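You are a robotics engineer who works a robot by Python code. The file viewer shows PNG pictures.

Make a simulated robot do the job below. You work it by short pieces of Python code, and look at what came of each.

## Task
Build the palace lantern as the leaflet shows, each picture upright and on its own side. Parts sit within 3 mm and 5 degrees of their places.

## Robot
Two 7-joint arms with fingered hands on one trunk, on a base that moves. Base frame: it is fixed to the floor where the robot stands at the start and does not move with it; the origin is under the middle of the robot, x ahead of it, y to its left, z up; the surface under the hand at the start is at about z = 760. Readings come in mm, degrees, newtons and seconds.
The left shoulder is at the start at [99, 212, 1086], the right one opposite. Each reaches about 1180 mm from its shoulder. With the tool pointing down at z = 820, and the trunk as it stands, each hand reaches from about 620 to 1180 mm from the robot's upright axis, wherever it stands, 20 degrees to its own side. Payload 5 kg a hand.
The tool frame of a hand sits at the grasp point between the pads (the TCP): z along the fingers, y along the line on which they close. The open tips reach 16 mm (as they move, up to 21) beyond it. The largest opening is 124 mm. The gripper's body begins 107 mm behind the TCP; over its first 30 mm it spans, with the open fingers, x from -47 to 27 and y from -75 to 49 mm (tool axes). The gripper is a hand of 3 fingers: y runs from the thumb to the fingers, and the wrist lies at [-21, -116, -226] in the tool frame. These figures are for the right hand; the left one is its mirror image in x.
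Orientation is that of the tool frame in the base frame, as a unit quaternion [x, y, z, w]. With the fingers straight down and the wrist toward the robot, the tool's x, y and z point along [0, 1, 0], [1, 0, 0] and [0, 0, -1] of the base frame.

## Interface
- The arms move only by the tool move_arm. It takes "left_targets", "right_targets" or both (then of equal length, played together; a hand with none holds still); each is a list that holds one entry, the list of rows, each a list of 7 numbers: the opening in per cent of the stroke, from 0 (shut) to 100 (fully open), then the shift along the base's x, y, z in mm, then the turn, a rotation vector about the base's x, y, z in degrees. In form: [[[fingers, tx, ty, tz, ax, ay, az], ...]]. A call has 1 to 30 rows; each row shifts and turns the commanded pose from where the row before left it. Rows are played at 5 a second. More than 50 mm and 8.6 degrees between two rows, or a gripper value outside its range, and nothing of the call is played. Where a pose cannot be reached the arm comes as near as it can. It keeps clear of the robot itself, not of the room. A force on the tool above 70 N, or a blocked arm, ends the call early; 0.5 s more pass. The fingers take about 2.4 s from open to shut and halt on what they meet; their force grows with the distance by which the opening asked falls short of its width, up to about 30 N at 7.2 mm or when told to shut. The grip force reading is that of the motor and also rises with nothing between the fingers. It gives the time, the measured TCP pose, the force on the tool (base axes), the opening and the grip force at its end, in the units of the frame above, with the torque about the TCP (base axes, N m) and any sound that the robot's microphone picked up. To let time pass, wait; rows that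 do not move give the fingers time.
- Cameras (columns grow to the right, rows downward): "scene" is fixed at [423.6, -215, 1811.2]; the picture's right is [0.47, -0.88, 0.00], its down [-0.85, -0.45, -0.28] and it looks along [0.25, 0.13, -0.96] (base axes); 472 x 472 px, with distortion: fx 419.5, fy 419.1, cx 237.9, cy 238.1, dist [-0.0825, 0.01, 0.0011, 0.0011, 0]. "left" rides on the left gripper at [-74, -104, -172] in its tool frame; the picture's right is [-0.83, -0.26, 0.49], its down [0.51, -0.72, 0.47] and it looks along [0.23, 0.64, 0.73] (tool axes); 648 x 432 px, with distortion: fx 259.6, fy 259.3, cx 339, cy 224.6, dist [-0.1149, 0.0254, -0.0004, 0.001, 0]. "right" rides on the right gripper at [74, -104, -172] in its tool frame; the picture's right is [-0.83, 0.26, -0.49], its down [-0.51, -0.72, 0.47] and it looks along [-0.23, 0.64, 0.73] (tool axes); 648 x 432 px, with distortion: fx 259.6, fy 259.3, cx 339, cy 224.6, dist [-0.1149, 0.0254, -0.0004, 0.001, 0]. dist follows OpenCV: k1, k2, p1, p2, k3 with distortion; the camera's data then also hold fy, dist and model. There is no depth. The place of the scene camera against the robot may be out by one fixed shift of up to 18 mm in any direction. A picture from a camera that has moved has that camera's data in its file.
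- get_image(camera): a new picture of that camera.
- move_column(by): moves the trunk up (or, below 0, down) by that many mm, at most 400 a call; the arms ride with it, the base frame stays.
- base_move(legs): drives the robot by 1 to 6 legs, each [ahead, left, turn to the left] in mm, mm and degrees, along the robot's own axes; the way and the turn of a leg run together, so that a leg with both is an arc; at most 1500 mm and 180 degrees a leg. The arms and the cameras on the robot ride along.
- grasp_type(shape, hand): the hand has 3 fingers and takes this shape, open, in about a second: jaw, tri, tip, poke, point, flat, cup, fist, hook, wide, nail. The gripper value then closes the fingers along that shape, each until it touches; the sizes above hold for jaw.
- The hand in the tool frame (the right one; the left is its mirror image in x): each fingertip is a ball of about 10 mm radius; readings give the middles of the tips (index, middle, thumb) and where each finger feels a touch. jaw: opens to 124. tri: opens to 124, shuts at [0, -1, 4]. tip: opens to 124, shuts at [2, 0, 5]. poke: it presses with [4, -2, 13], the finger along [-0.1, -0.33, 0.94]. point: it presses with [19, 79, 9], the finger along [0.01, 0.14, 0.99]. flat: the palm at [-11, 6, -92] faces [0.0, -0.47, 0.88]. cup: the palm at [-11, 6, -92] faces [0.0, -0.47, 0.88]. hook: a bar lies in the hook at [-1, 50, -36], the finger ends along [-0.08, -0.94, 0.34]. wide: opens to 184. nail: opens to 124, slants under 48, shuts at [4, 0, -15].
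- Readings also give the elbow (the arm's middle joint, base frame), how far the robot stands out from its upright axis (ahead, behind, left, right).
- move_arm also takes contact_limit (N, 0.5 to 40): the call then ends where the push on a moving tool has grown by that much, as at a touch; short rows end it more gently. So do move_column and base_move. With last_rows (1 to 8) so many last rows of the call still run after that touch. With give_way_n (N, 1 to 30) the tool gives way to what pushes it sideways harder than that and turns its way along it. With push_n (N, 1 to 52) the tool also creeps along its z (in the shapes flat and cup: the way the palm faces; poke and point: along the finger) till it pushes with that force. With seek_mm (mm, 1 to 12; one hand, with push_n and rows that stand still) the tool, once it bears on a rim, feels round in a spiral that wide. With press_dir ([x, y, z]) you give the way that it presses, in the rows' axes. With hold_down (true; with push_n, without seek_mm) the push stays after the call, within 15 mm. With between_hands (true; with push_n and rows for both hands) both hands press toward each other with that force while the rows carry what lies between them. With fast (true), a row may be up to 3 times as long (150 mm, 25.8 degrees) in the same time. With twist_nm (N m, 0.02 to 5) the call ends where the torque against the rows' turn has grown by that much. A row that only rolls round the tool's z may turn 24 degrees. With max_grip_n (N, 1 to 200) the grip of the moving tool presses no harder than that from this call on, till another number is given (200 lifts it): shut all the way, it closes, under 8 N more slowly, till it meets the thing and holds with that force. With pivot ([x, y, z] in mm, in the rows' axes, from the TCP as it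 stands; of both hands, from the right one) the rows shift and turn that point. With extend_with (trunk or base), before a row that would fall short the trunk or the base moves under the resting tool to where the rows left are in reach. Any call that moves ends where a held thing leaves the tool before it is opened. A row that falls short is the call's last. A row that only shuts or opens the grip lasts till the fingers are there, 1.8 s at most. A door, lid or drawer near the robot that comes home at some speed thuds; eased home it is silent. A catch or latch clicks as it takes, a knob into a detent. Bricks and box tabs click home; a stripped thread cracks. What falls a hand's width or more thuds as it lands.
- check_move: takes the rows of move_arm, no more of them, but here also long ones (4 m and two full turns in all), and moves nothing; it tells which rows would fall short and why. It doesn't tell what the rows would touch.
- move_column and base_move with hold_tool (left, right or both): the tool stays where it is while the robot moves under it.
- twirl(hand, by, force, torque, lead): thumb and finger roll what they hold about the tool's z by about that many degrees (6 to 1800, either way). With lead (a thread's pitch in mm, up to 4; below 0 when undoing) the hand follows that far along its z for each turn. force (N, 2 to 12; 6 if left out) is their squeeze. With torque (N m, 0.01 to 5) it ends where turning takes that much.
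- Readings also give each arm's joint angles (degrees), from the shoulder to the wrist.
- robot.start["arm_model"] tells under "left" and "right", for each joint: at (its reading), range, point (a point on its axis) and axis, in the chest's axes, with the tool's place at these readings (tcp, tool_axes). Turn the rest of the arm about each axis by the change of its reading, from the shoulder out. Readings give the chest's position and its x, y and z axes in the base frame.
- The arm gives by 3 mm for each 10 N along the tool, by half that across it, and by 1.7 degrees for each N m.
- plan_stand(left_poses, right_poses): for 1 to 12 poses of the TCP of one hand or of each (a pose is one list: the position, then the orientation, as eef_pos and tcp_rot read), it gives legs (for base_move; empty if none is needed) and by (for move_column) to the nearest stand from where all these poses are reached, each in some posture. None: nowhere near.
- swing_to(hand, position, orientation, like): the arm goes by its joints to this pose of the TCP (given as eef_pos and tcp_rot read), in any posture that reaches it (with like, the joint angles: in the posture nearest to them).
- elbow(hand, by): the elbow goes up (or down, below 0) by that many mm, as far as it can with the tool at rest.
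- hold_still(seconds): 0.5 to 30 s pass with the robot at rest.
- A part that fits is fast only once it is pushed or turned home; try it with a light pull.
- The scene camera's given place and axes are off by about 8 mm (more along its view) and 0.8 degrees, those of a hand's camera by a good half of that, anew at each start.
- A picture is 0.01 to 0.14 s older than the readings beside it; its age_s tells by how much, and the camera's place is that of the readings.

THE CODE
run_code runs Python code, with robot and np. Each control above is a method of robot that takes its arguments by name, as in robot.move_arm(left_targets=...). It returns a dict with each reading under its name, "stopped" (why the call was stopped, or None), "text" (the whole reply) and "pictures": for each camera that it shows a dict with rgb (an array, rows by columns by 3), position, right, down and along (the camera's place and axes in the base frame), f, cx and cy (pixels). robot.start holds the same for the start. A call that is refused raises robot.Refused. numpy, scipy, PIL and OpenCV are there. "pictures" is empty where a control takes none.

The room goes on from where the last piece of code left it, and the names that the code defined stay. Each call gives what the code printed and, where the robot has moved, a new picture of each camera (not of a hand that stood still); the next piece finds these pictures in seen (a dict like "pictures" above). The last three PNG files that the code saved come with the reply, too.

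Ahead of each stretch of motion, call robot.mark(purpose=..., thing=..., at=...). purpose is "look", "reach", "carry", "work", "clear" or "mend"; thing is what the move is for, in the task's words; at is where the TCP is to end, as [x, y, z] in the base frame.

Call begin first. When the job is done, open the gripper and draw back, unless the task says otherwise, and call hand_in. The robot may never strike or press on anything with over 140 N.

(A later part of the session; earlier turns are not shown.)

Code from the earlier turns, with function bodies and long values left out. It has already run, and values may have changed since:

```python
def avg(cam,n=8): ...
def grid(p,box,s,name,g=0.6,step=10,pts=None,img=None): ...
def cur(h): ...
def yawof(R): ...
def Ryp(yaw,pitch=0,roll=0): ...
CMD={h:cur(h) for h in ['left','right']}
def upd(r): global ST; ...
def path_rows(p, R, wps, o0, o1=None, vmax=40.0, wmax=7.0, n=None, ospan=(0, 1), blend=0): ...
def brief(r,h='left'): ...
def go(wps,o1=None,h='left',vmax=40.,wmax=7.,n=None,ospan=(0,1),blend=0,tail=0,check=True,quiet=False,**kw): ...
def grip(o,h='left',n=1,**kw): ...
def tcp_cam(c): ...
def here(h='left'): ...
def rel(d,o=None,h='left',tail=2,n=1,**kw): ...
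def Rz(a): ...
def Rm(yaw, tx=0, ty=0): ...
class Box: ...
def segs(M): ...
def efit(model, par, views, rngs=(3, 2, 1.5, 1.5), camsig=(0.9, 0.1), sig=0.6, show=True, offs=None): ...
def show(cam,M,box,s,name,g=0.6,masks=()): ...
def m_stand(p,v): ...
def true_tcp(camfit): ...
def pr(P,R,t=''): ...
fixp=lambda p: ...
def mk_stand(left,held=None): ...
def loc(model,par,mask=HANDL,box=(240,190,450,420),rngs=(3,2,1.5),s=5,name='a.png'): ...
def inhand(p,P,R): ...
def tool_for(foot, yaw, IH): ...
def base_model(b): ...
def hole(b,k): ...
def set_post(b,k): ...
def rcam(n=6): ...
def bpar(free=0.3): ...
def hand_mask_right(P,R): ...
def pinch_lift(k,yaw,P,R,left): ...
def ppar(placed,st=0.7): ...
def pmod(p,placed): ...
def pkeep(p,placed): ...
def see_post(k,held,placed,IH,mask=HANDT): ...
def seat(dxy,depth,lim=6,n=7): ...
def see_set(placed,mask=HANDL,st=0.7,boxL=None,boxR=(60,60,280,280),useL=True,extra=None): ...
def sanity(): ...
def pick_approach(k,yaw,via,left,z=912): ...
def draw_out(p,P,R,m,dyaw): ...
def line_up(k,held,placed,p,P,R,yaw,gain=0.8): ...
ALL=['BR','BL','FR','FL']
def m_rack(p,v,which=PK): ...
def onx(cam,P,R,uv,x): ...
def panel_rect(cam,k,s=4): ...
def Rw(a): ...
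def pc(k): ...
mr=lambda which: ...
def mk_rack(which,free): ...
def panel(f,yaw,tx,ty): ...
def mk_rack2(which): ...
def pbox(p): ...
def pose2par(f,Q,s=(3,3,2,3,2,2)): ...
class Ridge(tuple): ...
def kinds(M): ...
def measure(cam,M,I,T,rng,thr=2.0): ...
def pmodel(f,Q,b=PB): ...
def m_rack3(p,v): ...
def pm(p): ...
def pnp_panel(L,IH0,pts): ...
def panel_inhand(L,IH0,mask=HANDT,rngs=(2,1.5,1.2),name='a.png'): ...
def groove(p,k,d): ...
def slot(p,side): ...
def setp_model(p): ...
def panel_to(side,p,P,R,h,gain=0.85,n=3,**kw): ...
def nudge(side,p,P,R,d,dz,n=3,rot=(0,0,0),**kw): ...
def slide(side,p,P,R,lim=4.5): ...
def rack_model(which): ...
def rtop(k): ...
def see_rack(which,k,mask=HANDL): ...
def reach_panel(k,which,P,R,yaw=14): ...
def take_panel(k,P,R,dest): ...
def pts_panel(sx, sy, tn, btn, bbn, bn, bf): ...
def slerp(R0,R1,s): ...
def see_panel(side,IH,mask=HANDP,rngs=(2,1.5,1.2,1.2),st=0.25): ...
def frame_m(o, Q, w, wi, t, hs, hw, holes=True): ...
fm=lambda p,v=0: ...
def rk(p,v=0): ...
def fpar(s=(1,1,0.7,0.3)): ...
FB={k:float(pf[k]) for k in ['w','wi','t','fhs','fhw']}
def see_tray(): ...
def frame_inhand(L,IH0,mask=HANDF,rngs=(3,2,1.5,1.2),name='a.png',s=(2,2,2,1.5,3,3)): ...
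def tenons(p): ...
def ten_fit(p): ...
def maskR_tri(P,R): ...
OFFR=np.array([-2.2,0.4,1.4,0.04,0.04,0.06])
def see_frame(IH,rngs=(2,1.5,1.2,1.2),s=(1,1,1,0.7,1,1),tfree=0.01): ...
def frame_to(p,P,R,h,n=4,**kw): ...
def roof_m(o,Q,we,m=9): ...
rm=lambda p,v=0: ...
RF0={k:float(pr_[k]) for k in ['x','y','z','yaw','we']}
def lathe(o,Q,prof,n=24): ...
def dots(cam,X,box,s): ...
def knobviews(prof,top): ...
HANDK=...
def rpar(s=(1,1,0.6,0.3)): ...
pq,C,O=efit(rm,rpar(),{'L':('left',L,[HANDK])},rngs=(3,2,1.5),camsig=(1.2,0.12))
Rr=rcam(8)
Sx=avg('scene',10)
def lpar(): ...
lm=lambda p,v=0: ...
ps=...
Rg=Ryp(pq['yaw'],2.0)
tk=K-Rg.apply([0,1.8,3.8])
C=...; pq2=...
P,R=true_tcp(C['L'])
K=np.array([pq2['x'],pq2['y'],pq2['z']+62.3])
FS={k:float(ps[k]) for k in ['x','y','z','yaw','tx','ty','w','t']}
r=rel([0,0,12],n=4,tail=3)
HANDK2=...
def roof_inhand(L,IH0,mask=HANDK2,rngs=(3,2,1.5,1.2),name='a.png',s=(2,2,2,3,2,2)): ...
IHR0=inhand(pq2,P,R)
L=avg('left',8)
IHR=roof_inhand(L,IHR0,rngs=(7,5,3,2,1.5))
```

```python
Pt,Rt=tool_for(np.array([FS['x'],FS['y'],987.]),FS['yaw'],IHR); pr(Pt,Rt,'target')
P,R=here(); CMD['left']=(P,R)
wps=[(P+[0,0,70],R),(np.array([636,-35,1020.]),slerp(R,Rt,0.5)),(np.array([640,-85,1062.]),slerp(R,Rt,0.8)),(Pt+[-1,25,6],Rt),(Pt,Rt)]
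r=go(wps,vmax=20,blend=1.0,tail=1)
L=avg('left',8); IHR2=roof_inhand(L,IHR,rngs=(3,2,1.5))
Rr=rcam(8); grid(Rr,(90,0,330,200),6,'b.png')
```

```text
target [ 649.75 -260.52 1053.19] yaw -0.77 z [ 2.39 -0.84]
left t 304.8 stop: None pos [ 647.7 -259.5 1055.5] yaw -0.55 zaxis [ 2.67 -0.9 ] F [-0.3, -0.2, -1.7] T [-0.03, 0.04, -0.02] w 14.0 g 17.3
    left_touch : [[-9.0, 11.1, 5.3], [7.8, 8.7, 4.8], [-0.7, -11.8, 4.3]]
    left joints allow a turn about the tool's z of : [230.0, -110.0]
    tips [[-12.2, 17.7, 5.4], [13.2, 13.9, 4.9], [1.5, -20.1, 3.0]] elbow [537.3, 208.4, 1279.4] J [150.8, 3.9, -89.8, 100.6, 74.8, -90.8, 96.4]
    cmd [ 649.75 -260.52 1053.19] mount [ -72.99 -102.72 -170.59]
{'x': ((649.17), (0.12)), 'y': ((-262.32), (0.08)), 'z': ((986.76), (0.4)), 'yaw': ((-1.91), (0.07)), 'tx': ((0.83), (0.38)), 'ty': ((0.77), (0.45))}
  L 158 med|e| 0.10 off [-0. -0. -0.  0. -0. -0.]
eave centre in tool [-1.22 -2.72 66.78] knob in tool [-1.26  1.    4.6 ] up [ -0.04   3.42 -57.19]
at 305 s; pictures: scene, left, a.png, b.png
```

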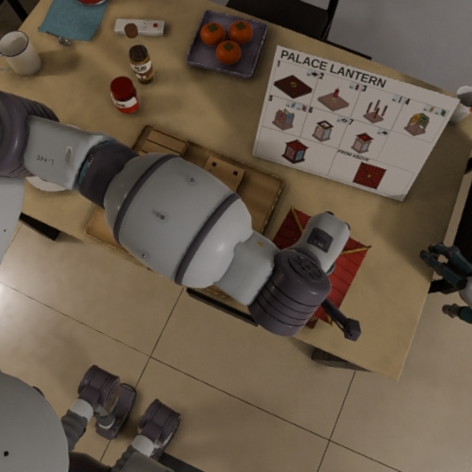

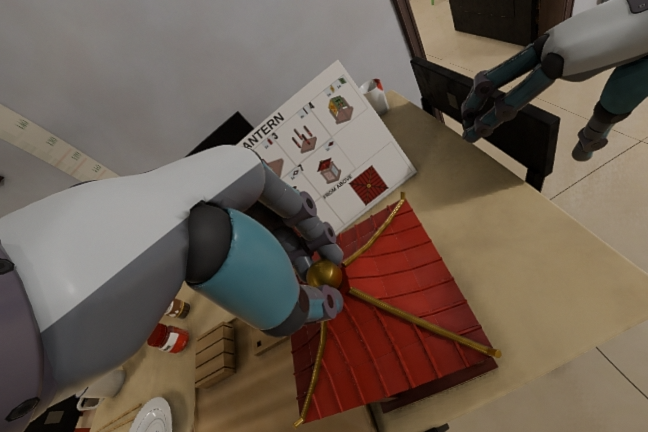

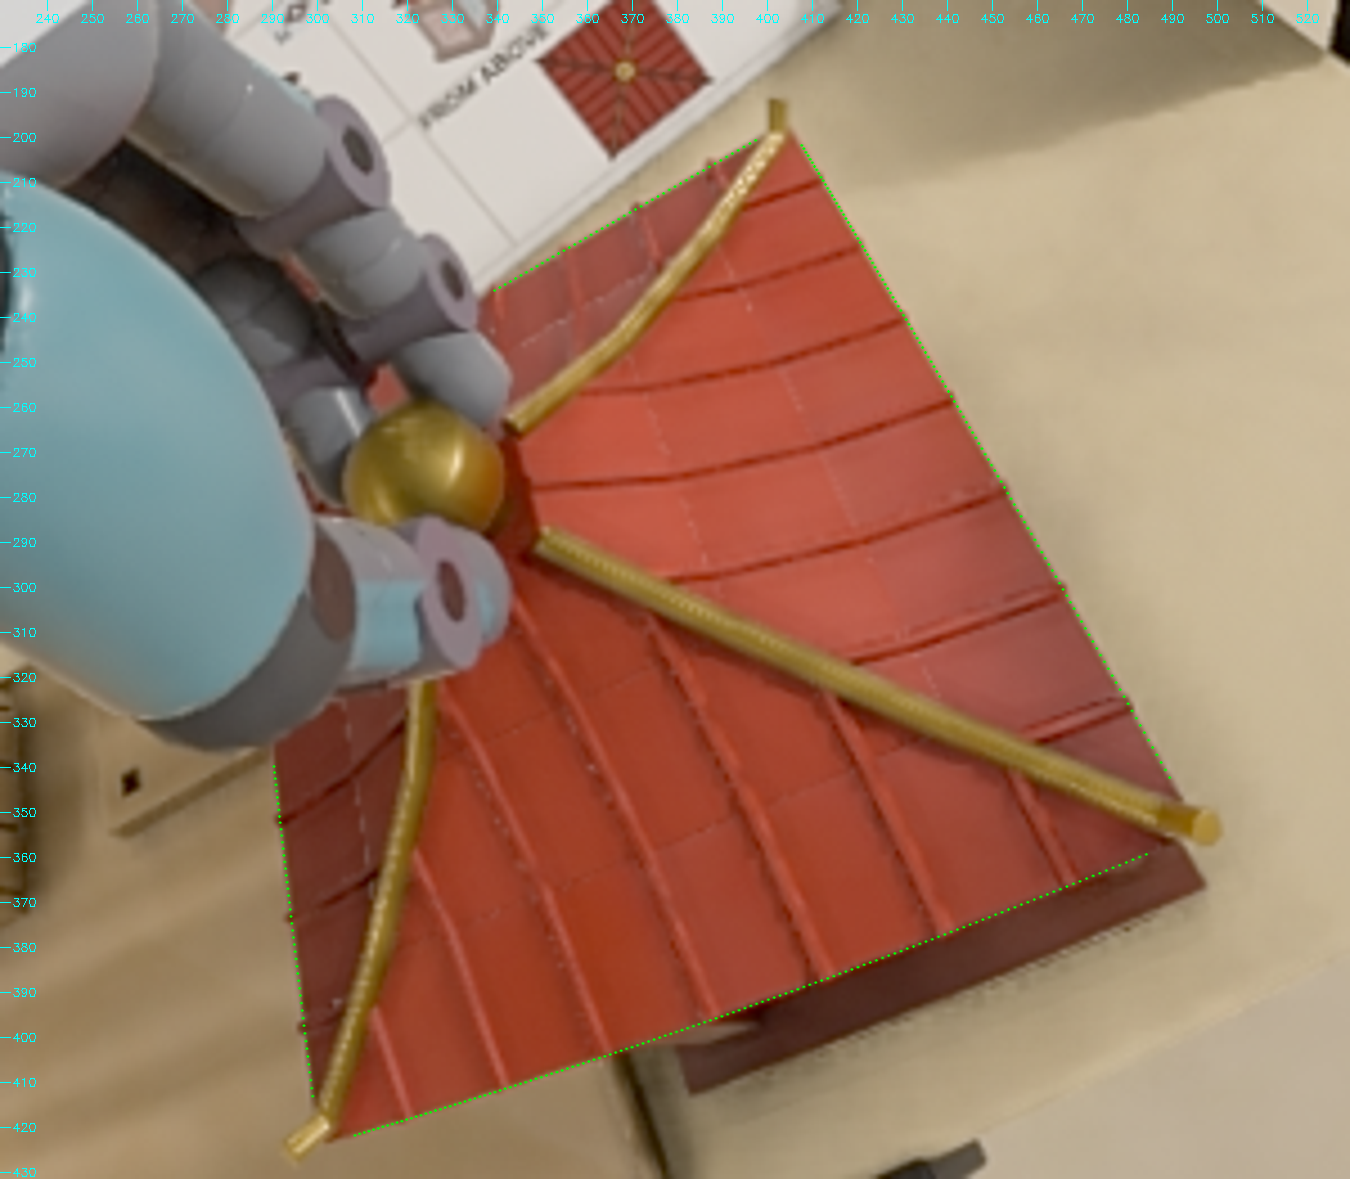

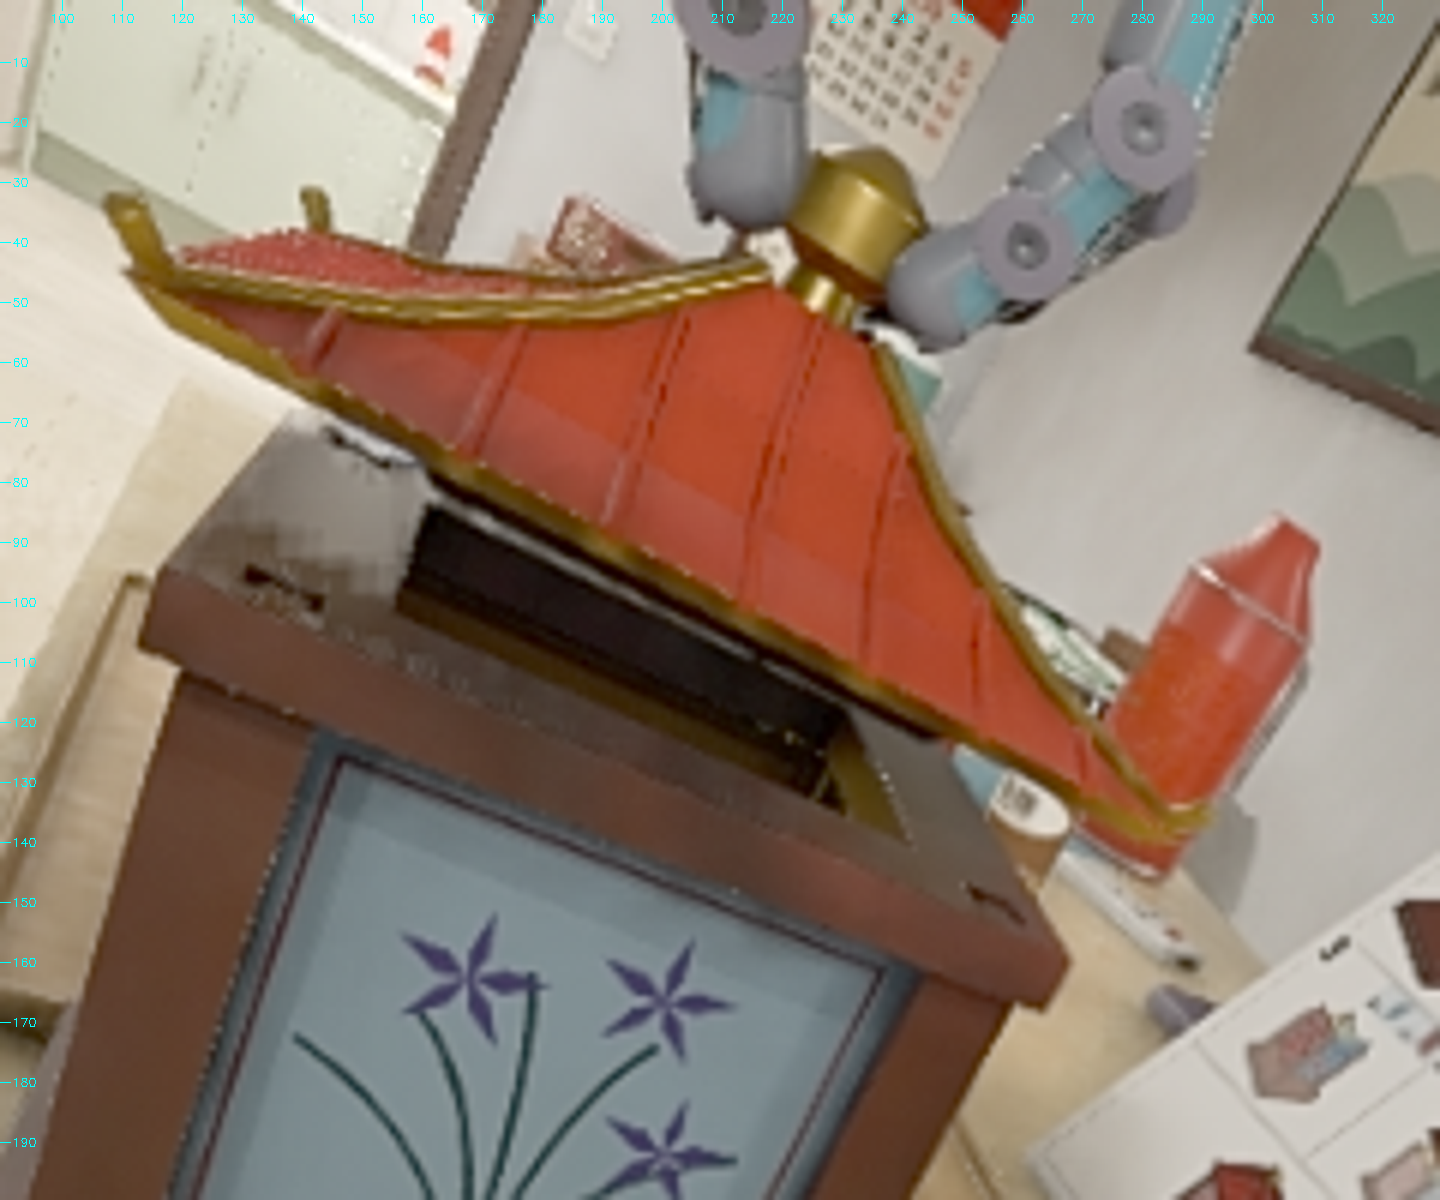

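```python
FB['w']=159.3; FB['t']=13.6
RB={'we':RF0['we'],'wg':168.,'tg':4.,'wp':97.,'tp':12.}
def roof_full(p):
    o=np.array([p['x'],p['y'],p['z']]); Q=Rm(p['yaw'],p['tx'],p['ty']); w=p['we']/2; g=p['wg']/2; k=p['wp']/2
    M=roof_m(o,Q,p['we'],m=7)
    M.append(Box(o,Q,[-w+0.05,-w+0.05,-0.3],[w-0.05,w-0.05,-0.05],use=False))
    M.append(Box(o,Q,[-g,-g,-p['tg']],[g,g,-0.3],skip=('top',)))
    M.append(Box(o,Q,[-k,-k,-p['tp']],[k,k,-p['tg']],skip=('top',)))
    return M
def setframe(p): return frame_m([p['fx'],p['fy'],p['fz']],Rz(p['fyaw']),FB['w'],FB['wi'],FB['t'],FB['fhs'],FB['fhw'])
def see_roof(IH,rngs=(2.5,2,1.5,1.2,1.2),s=(1,1,1,0.7,1,1),free=0.01,mask=HANDK2):
    L=avg('left',8);Rr=rcam(8); P,R=tcp_cam(L)
    par={**bpar(),**ppar(ALL,0.2),**pose2par(P+R.apply(IH[0]),R.as_matrix()@IH[1],s),**{k:(v,free if k!='we' else .01) for k,v in RB.items()}}
    par.update(fx=(FS['x'],.25),fy=(FS['y'],.25),fz=(FS['z'],.1),fyaw=(FS['yaw'],.12),bx=(650.45,.25),by=(-263,.25))
    for k in ALL: par['yaw'+k]=(-0.3,0.8)
    mod=lambda p,v:base_model(p)+pmod(p,ALL)+setframe(p)+setp_model(p)+roof_full(p)
    mr=maskR_tri(P,R)
    p,C,O=efit(mod,par,{'L':('left',L,[mask]),'R':('right',Rr,mr)},rngs=rngs,camsig=(1.1,0.1),show=False,offs={'R':OFFR})
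    print({k:round(float(p[k]),2) for k in ['fx','fy','fz','fyaw','x','y','z','yaw','tx','ty',*RB]},'off',O['L'],O['R'])
    P,R=true_tcp(C['L']); pr(P,R,'fit'); pr(*cur('left'),'read'); I=inhand(p,P,R); print('centre in tool',I[0],'up',np.degrees(I[1][:,2]))
    Q=Rm(p['yaw'],p['tx'],p['ty']); f=np.array([p['x'],p['y'],p['z']])
    print('plug bottom - opening',f+Q@[0,0,-p['tp']]-[p['fx'],p['fy'],p['fz']],'dyaw %.2f'%(p['yaw']-p['fyaw']))
    show(C['L'],mod(p,0),(270,180,530,432),4.5,'a.png',masks=[mask]); show(C['R'],mod(p,0),(100,10,310,190),7,'b.png',masks=mr)
    return p,P,R,C
p,P,R,C=see_roof(IHR2,free=2)
```

```text
{'fx': 650.43, 'fy': -263.03, 'fz': 953.27, 'fyaw': -0.51, 'x': 648.01, 'y': -262.97, 'z': 987.39, 'yaw': -1.92, 'tx': 1.01, 'ty': 0.59, 'we': 176.49, 'wg': 168.7, 'tg': 4.39, 'wp': 96.6, 'tp': 13.45} off [ 0.52  0.1  -1.28 -0.01  0.03  0.08] [-1.39  0.74  1.72  0.1  -0.    0.09]
fit [ 647.79 -260.81 1054.14] yaw -0.66 z [ 2.55 -0.81]
read [ 647.7 -259.5 1055.5] yaw -0.55 z [ 2.67 -0.9 ]
centre in tool [-1.25 -2.73 66.72] up [ -0.18   3.55 -57.19]
plug bottom - opening [-2.66 -0.08 20.67] dyaw -1.41
at 305 s; pictures: a.png, b.png
```

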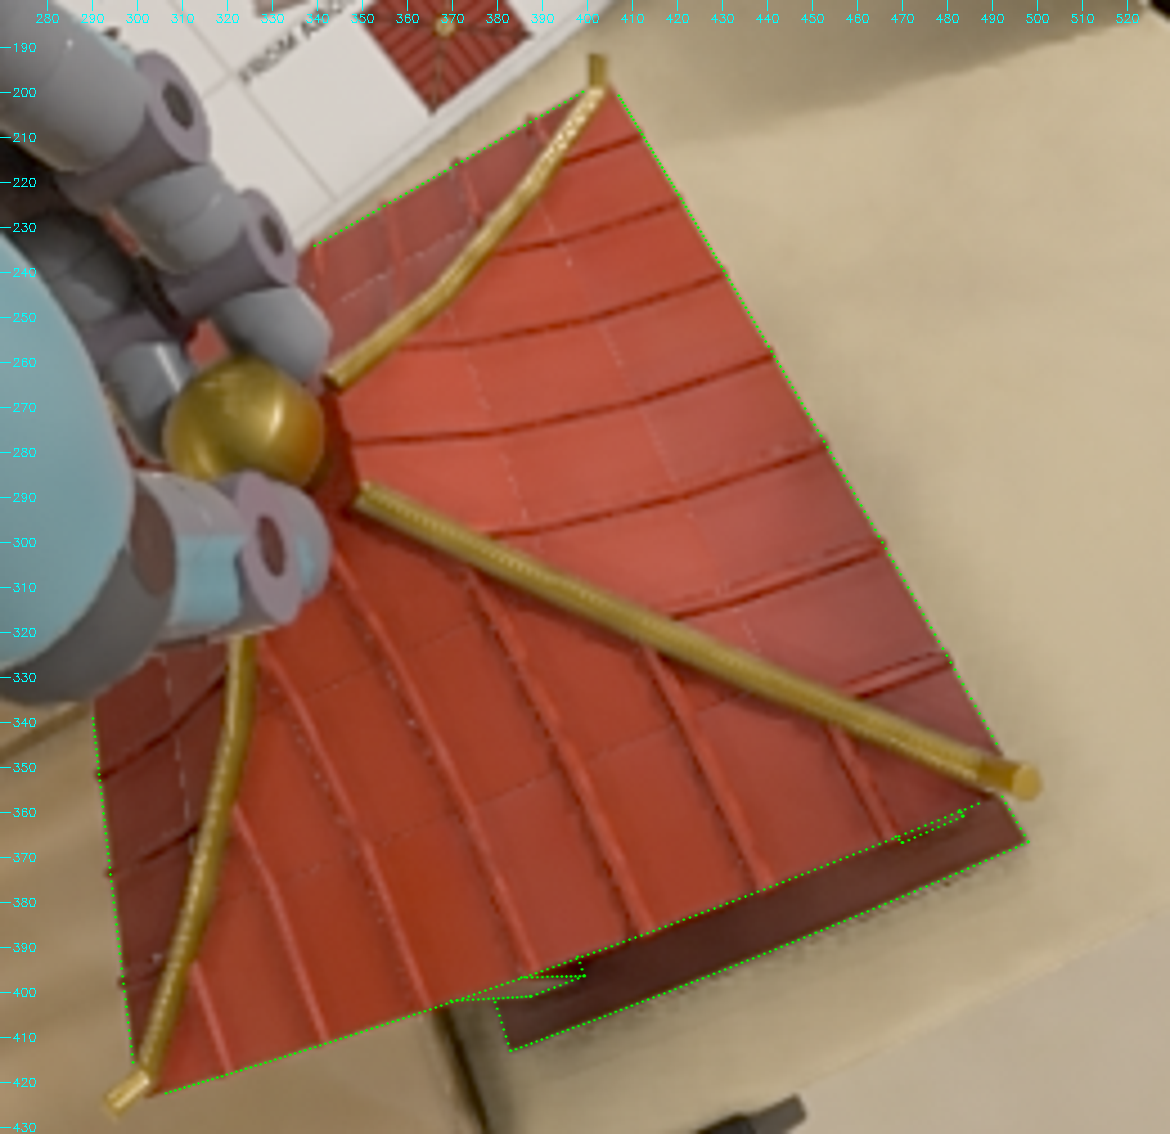

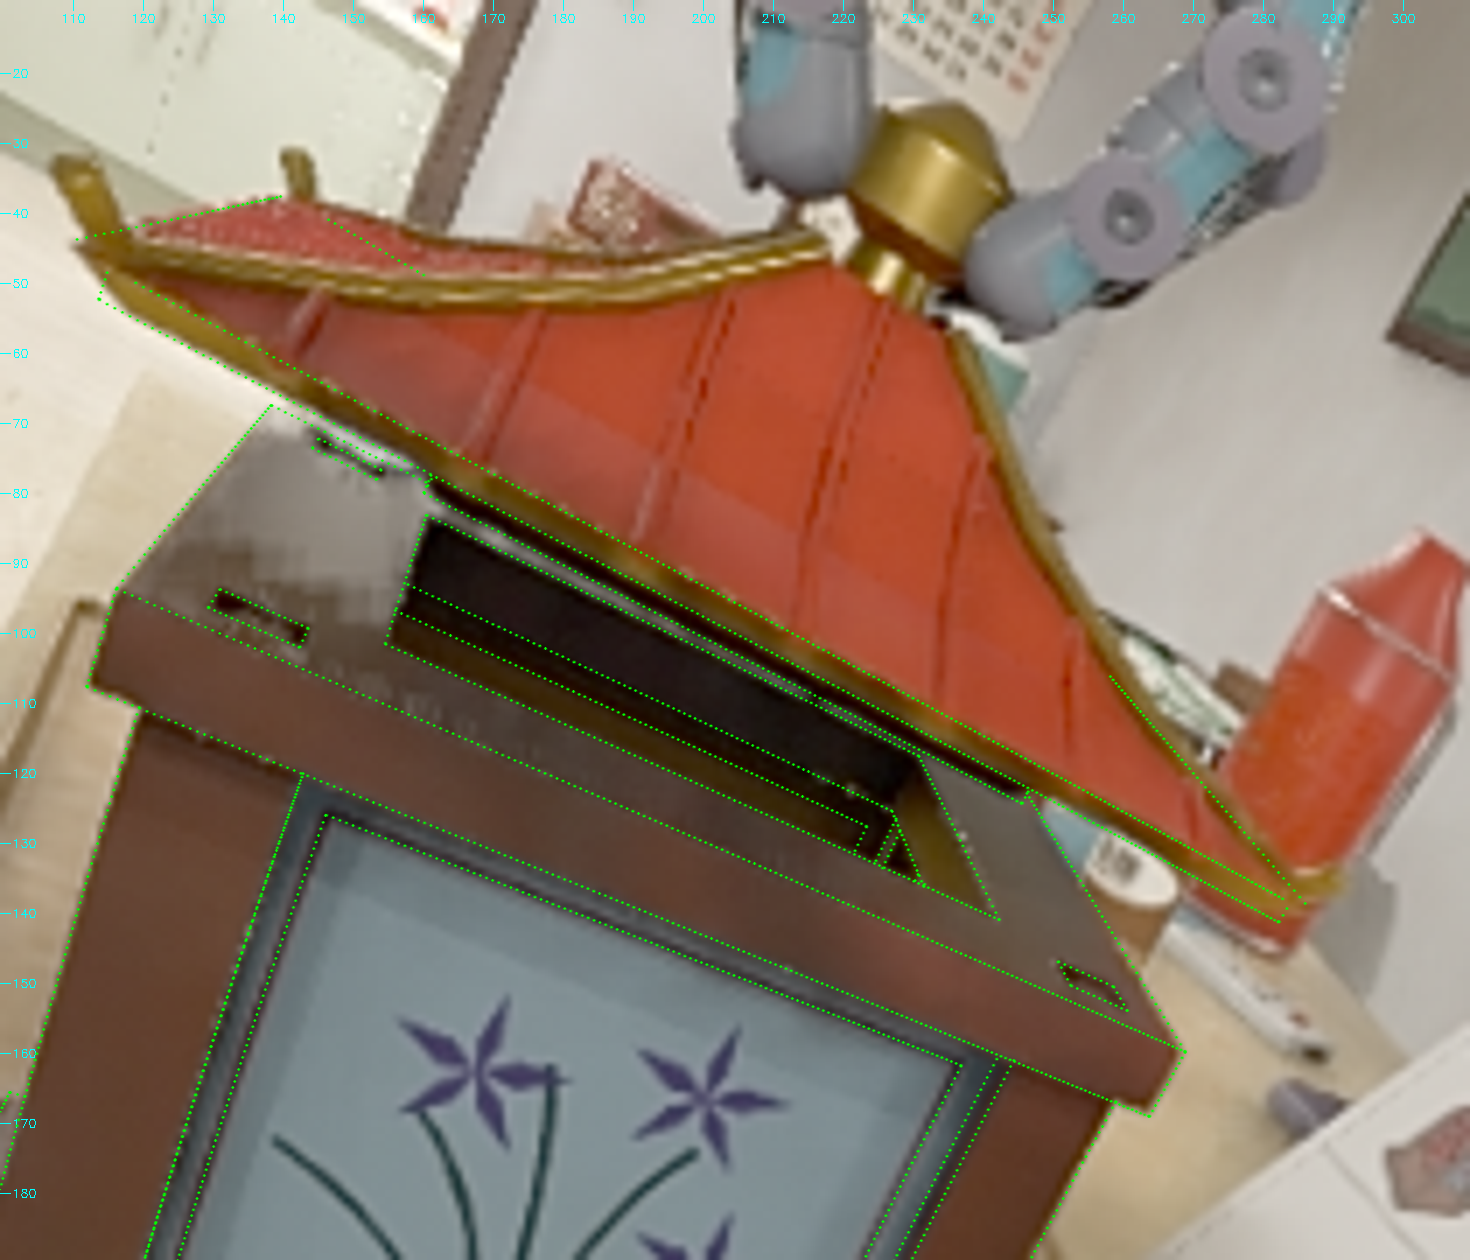

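```python
RB.update(wg=166.,tg=4.8,wp=97.,tp=13.2)
IH=inhand(p,P,R)
Pt,Rt=tool_for(np.array([p['fx'],p['fy'],p['fz']+13.2+3.5]),p['fyaw'],IH); print('move',Pt-P,np.degrees((Rt*R.inv()).as_rotvec()))
mid=Pt.copy(); mid[2]=P[2]+0.3*(Pt[2]-P[2])
rows=path_rows(P,R,[(mid,Rt)],0,0,n=2)+path_rows(mid,Rt,[(Pt,Rt)],0,0,n=3)+[[0.,0,0,0,0,0,0]]
r=upd(robot.move_arm(left_targets=[rows],contact_limit=3)); print('stop',r['stopped'],r['left_wrist_force'],r.get('heard'))
p,P,R,C=see_roof(IH)
```

```text
move [  1.21  -0.78 -17.41] [ 0.6  -1.    1.41]
stop None [-0.3, 0.7, -4.1] None
{'fx': 650.35, 'fy': -263.06, 'fz': 953.29, 'fyaw': -0.48, 'x': 651.26, 'y': -263.76, 'z': 971.14, 'yaw': -0.56, 'tx': 0.12, 'ty': 0.26, 'we': 176.49, 'wg': 166.0, 'tg': 4.8, 'wp': 97.0, 'tp': 13.2} off [-1.03 -0.35 -2.21 -0.13  0.03  0.19] [-1.03  1.61  1.56  0.13 -0.03  0.13]
fit [ 650.17 -261.62 1037.97] yaw 0.55 z [ 3.08 -0.39]
read [ 650.9 -260.3 1035.9] yaw 0.66 z [ 3.24 -0.47]
centre in tool [-1.66 -2.53 66.8 ] up [ -0.16   3.2  -57.21]
plug bottom - opening [ 0.88 -0.75  4.66] dyaw -0.08
at 306 s; pictures: scene, left, a.png, b.png
```

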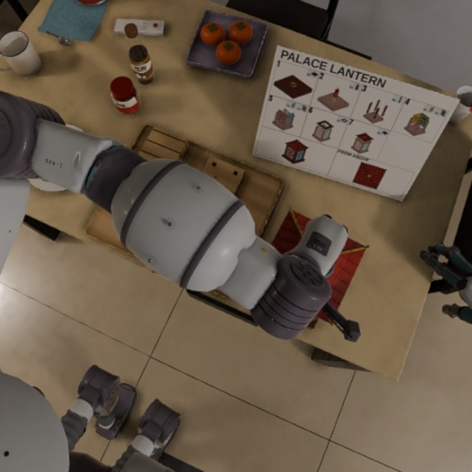

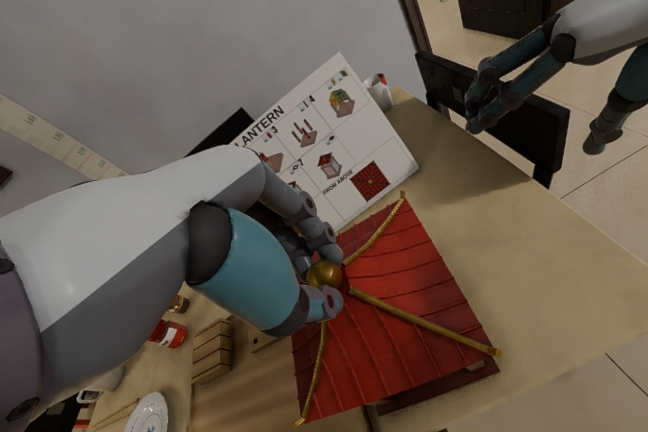

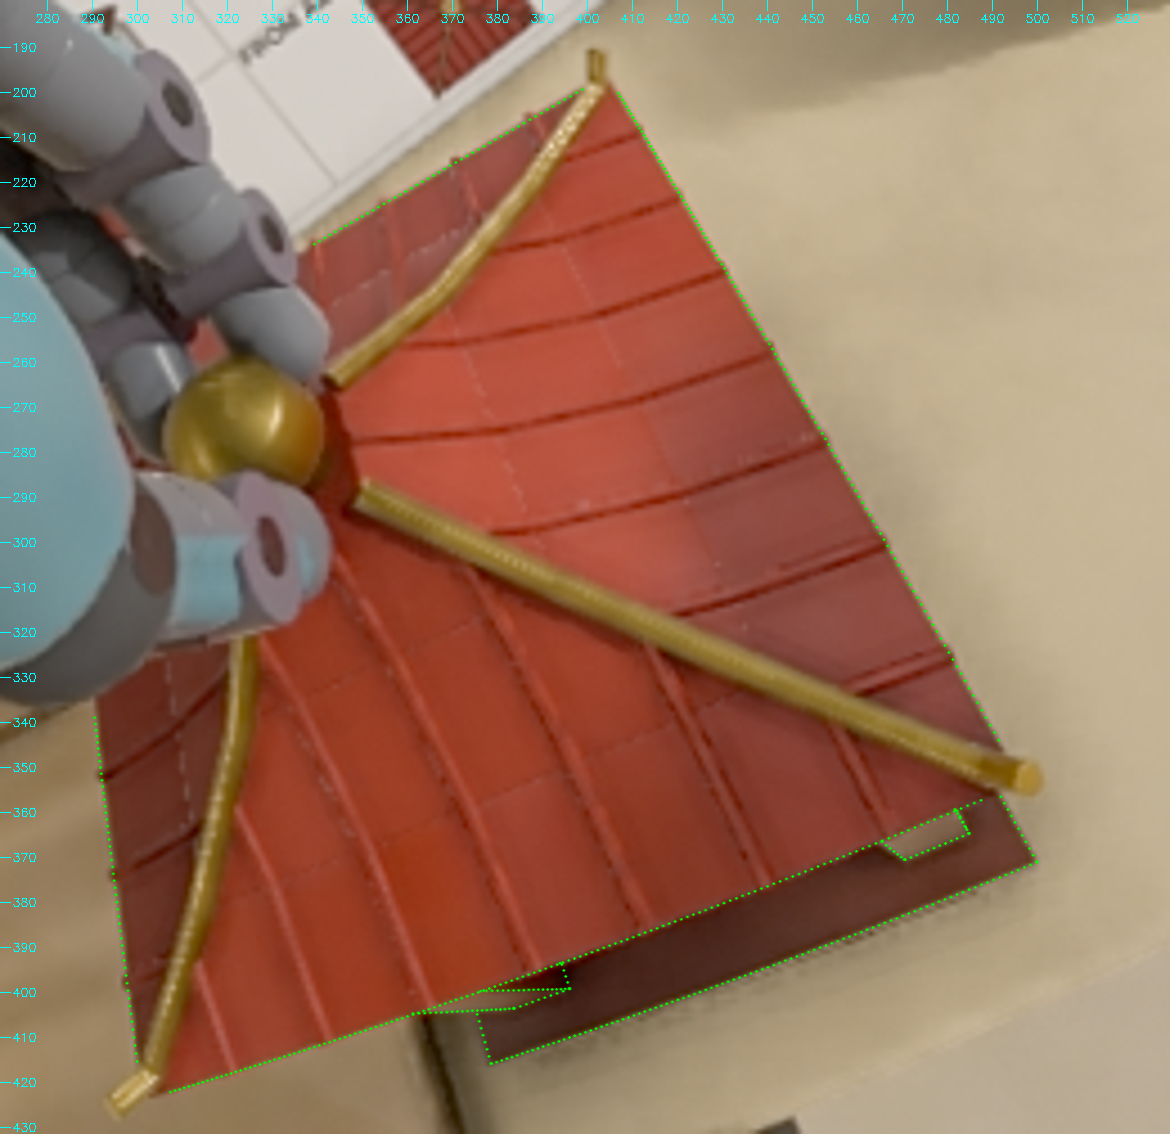

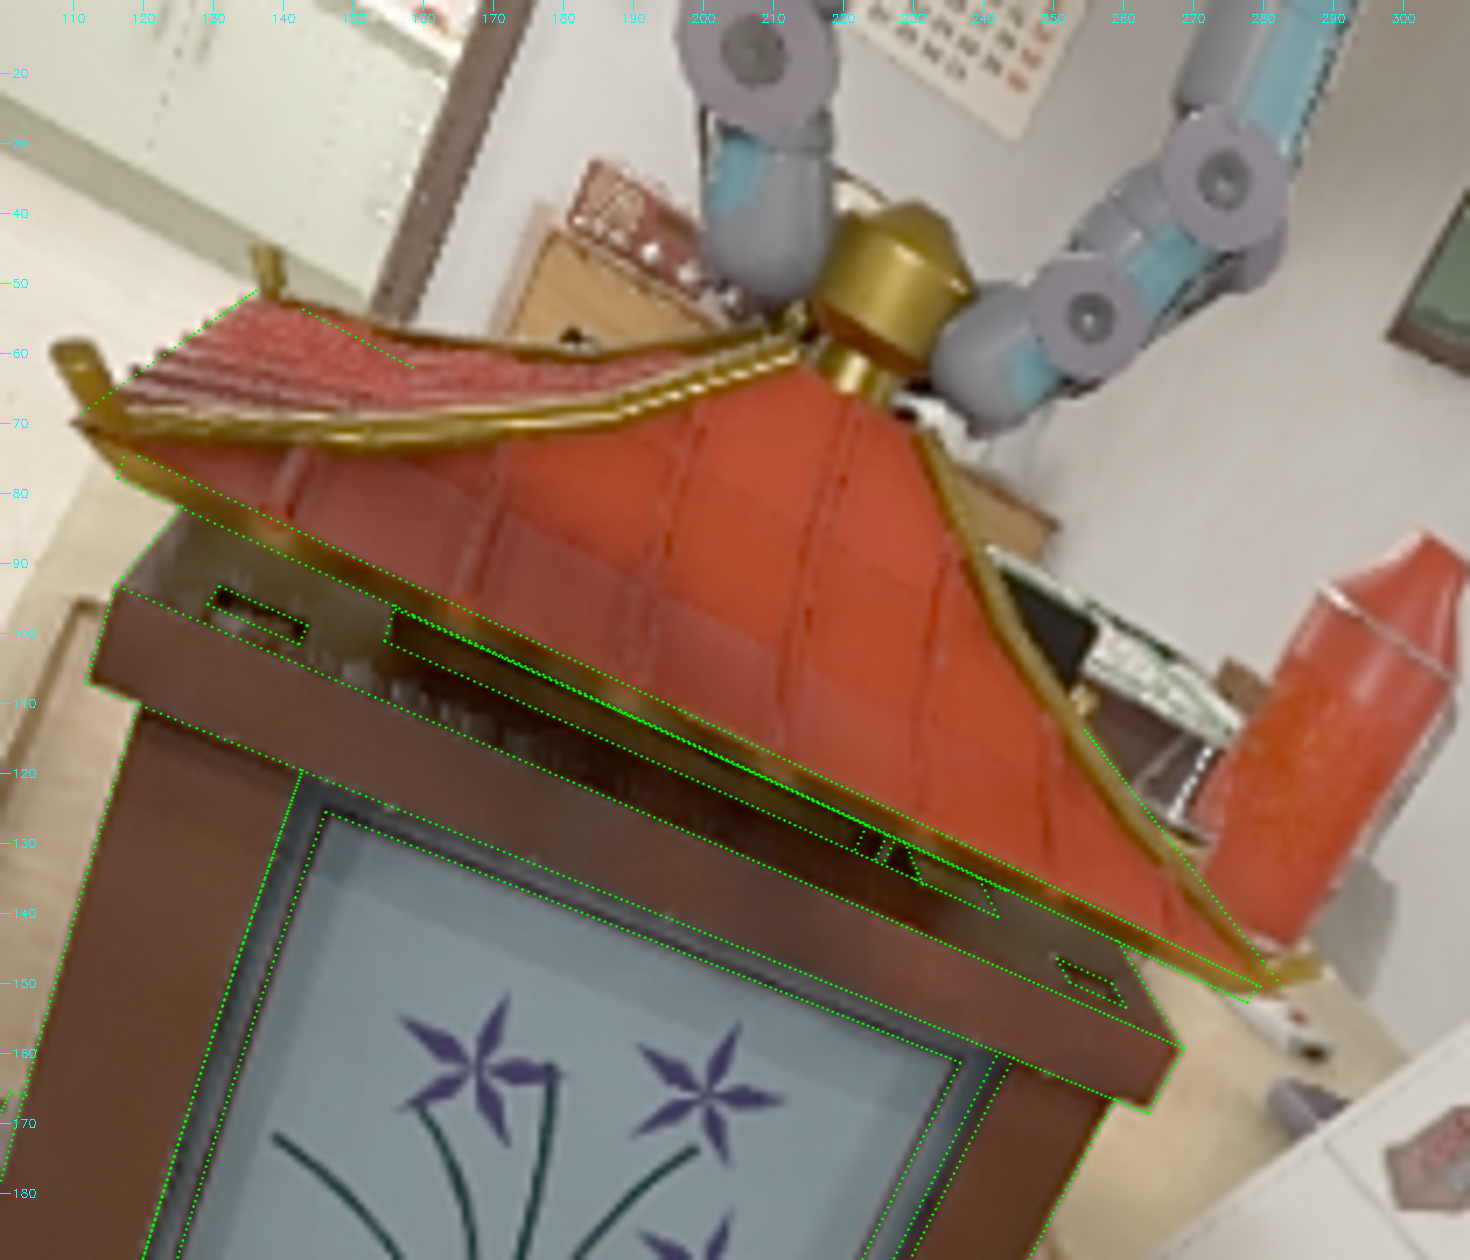

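```python
IH=inhand(p,P,R)
robot.mark(purpose='work',thing='roof',at=(P+[-0.7,0.6,-13]).tolist())
rows=[[0.,-0.7,0.6,-0.5,0,0,0],[0.,0,0,-1,0,0,0]]+[[0.,0,0,-1.5,0,0,0]]*11+[[0.,0,0,0,0,0,0]]*2
r=upd(robot.move_arm(left_targets=[rows],contact_limit=7)); brief(r)
p,P,R,C=see_roof(IH,s=(1.2,1.2,2,0.7,1.5,1.5),rngs=(3,2,1.5,1.2,1.2))
```

```text
left t 309.3 stop: stopped in row 13 (left hand): the force on the tool changed by as much as was asked; the commanded pose now lies on the row's line, as far along as the tool got pos [ 649.7 -260.6 1025.3] yaw 0.58 zaxis [ 3.24 -0.47] F [0.2, -0.1, -1.4] T [0.04, 0.02, 0.05] w 14.6 g 16.9
    left_touch : [[-9.2, 12.2, 5.3], [7.2, 8.3, 5.3], [-1.3, -12.4, 4.4]]
    left joints allow a turn about the tool's z of : [240.0, -100.0]
    stopped in row 13 (left hand) : the force on the tool changed by as much as was asked; the commanded pose now lies on the row's line, as far along as the tool got
    tips [[-12.6, 18.1, 5.0], [13.2, 13.9, 4.9], [0.1, -19.7, 3.1]] elbow [541.8, 203.6, 1270.2] J [149.5, 3.3, -91.9, 101.6, 72.7, -90.7, 99.3]
{'fx': 650.34, 'fy': -263.1, 'fz': 953.25, 'fyaw': -0.48, 'x': 650.9, 'y': -262.79, 'z': 958.94, 'yaw': 0.22, 'tx': 0.04, 'ty': -0.3, 'we': 176.49, 'wg': 166.0, 'tg': 4.8, 'wp': 97.0, 'tp': 13.2} off [-0.09  0.12 -0.65 -0.04  0.    0.11] [-1.32  1.    1.47  0.09 -0.01  0.12]
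fit [ 649.47 -261.33 1025.46] yaw 0.50 z [ 3.16 -0.44]
read [ 649.7 -260.6 1025.3] yaw 0.58 z [ 3.24 -0.47]
centre in tool [-0.93 -2.26 66.51] up [ -0.77   3.19 -57.2 ]
plug bottom - opening [ 0.55  0.38 -7.51] dyaw 0.70
at 309 s; pictures: scene, left, a.png, b.png
```

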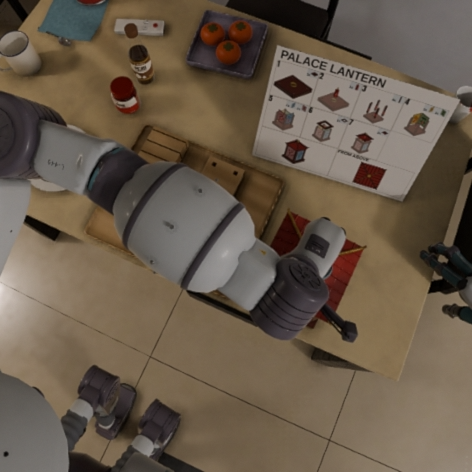

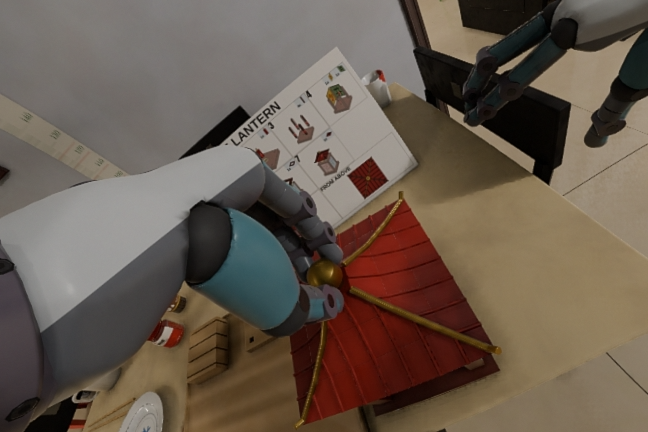

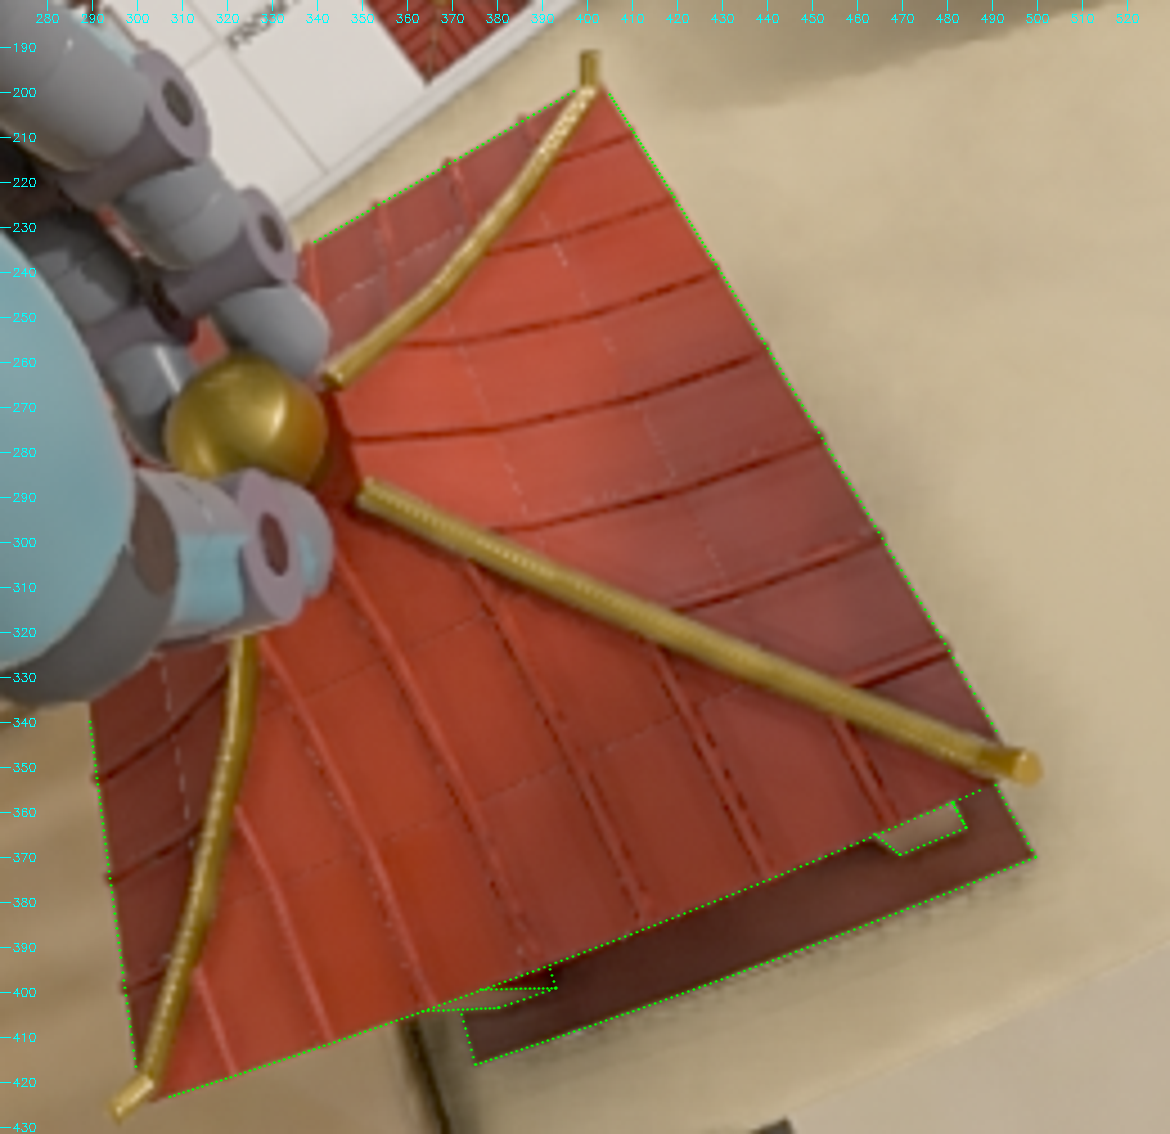

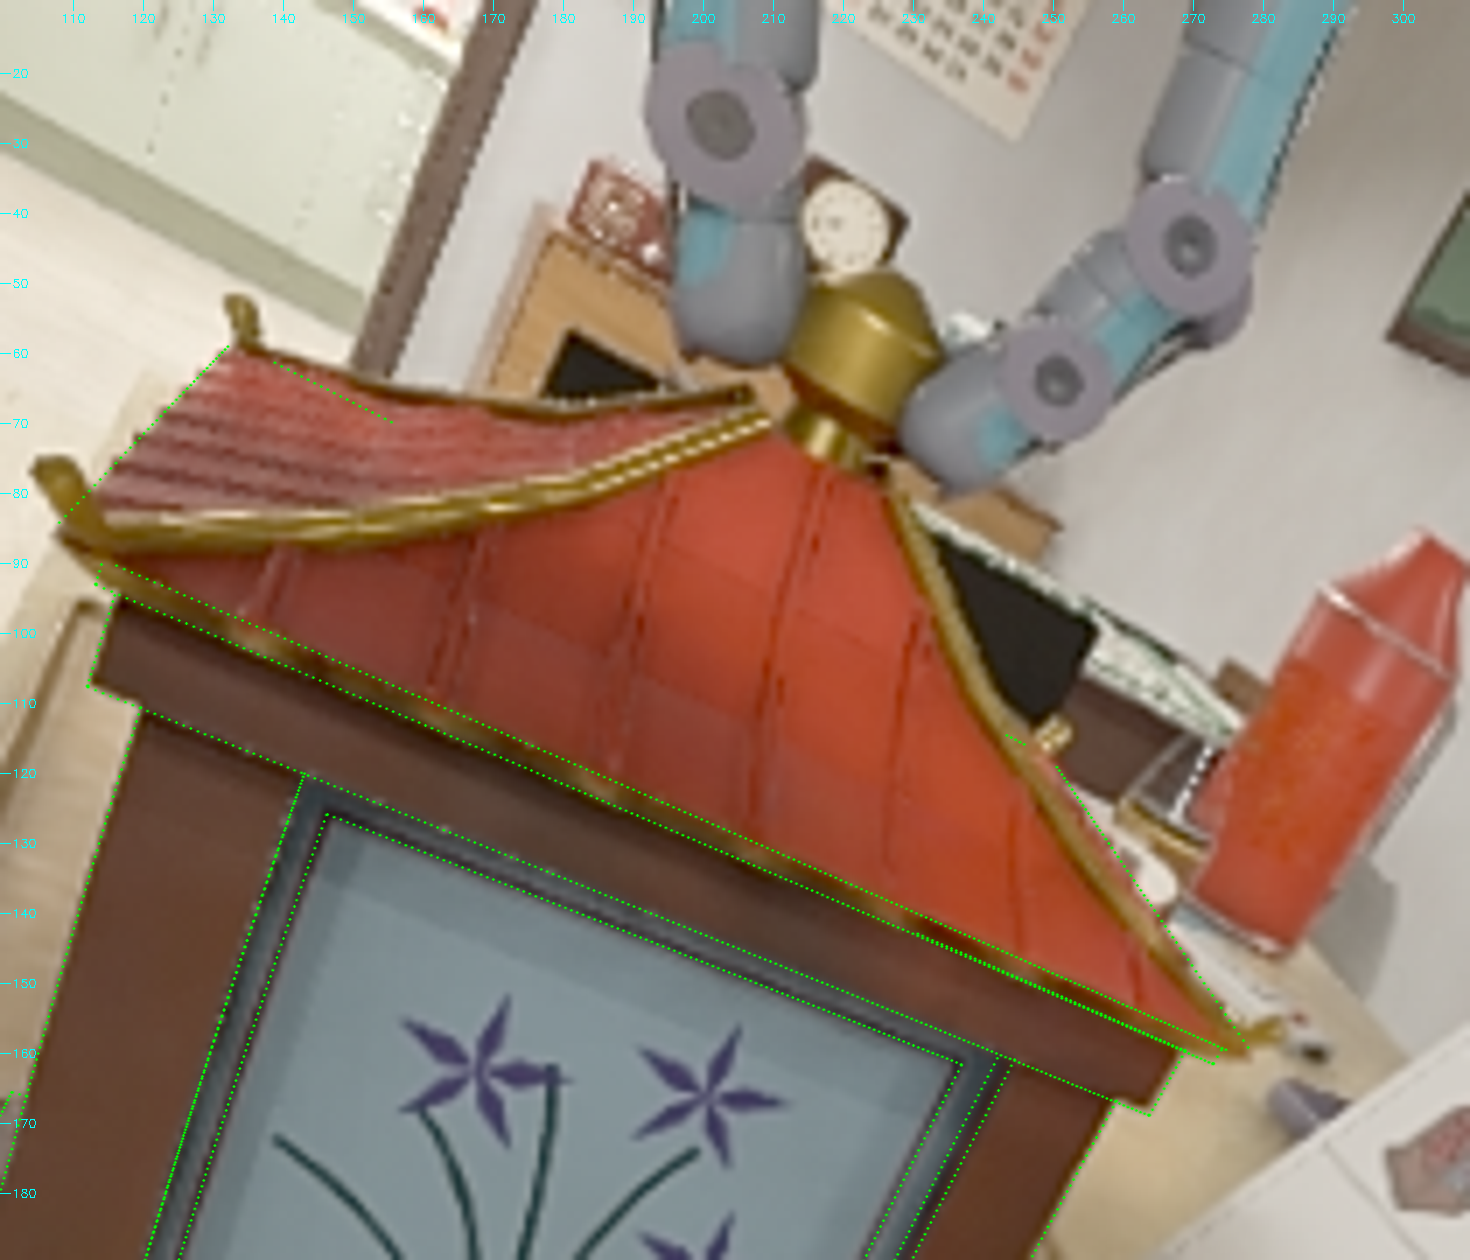

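```python
IH=inhand(p,P,R)
r=rel([0,0,-5],n=4,tail=2)
p,P,R,C=see_roof(IH,s=(1.2,1.2,2,0.7,1.5,1.5),rngs=(3,2,1.5,1.2,1.2))
```

```text
rel [0, 0, -5] stop None tcp [ 649.23 -260.07 1024.87] F [1.1, -0.56, 9.2] T [0.01, -0.01, -0.01] heard None w 14.6 g 17.0 touch [[-8.5, 12.0, 4.4], [7.7, 8.6, 4.8], [-0.5, -11.9, 3.9]]
{'fx': 650.38, 'fy': -263.09, 'fz': 953.26, 'fyaw': -0.45, 'x': 650.78, 'y': -262.62, 'z': 958.94, 'yaw': 0.31, 'tx': 0.04, 'ty': -0.31, 'we': 176.49, 'wg': 166.0, 'tg': 4.8, 'wp': 97.0, 'tp': 13.2} off [ 0.71 -0.24 -0.26 -0.02  0.09  0.08] [-1.54  0.79  1.05  0.13  0.    0.13]
fit [ 648.98 -261.05 1024.66] yaw 0.65 z [ 3.38 -0.54]
read [ 648.8 -260.4 1024.9] yaw 0.59 z [ 3.49 -0.71]
centre in tool [-0.93 -2.09 65.72] up [ -0.89   3.41 -57.19]
plug bottom - opening [ 0.39  0.54 -7.52] dyaw 0.77
at 311 s; pictures: scene, a.png, b.png
```

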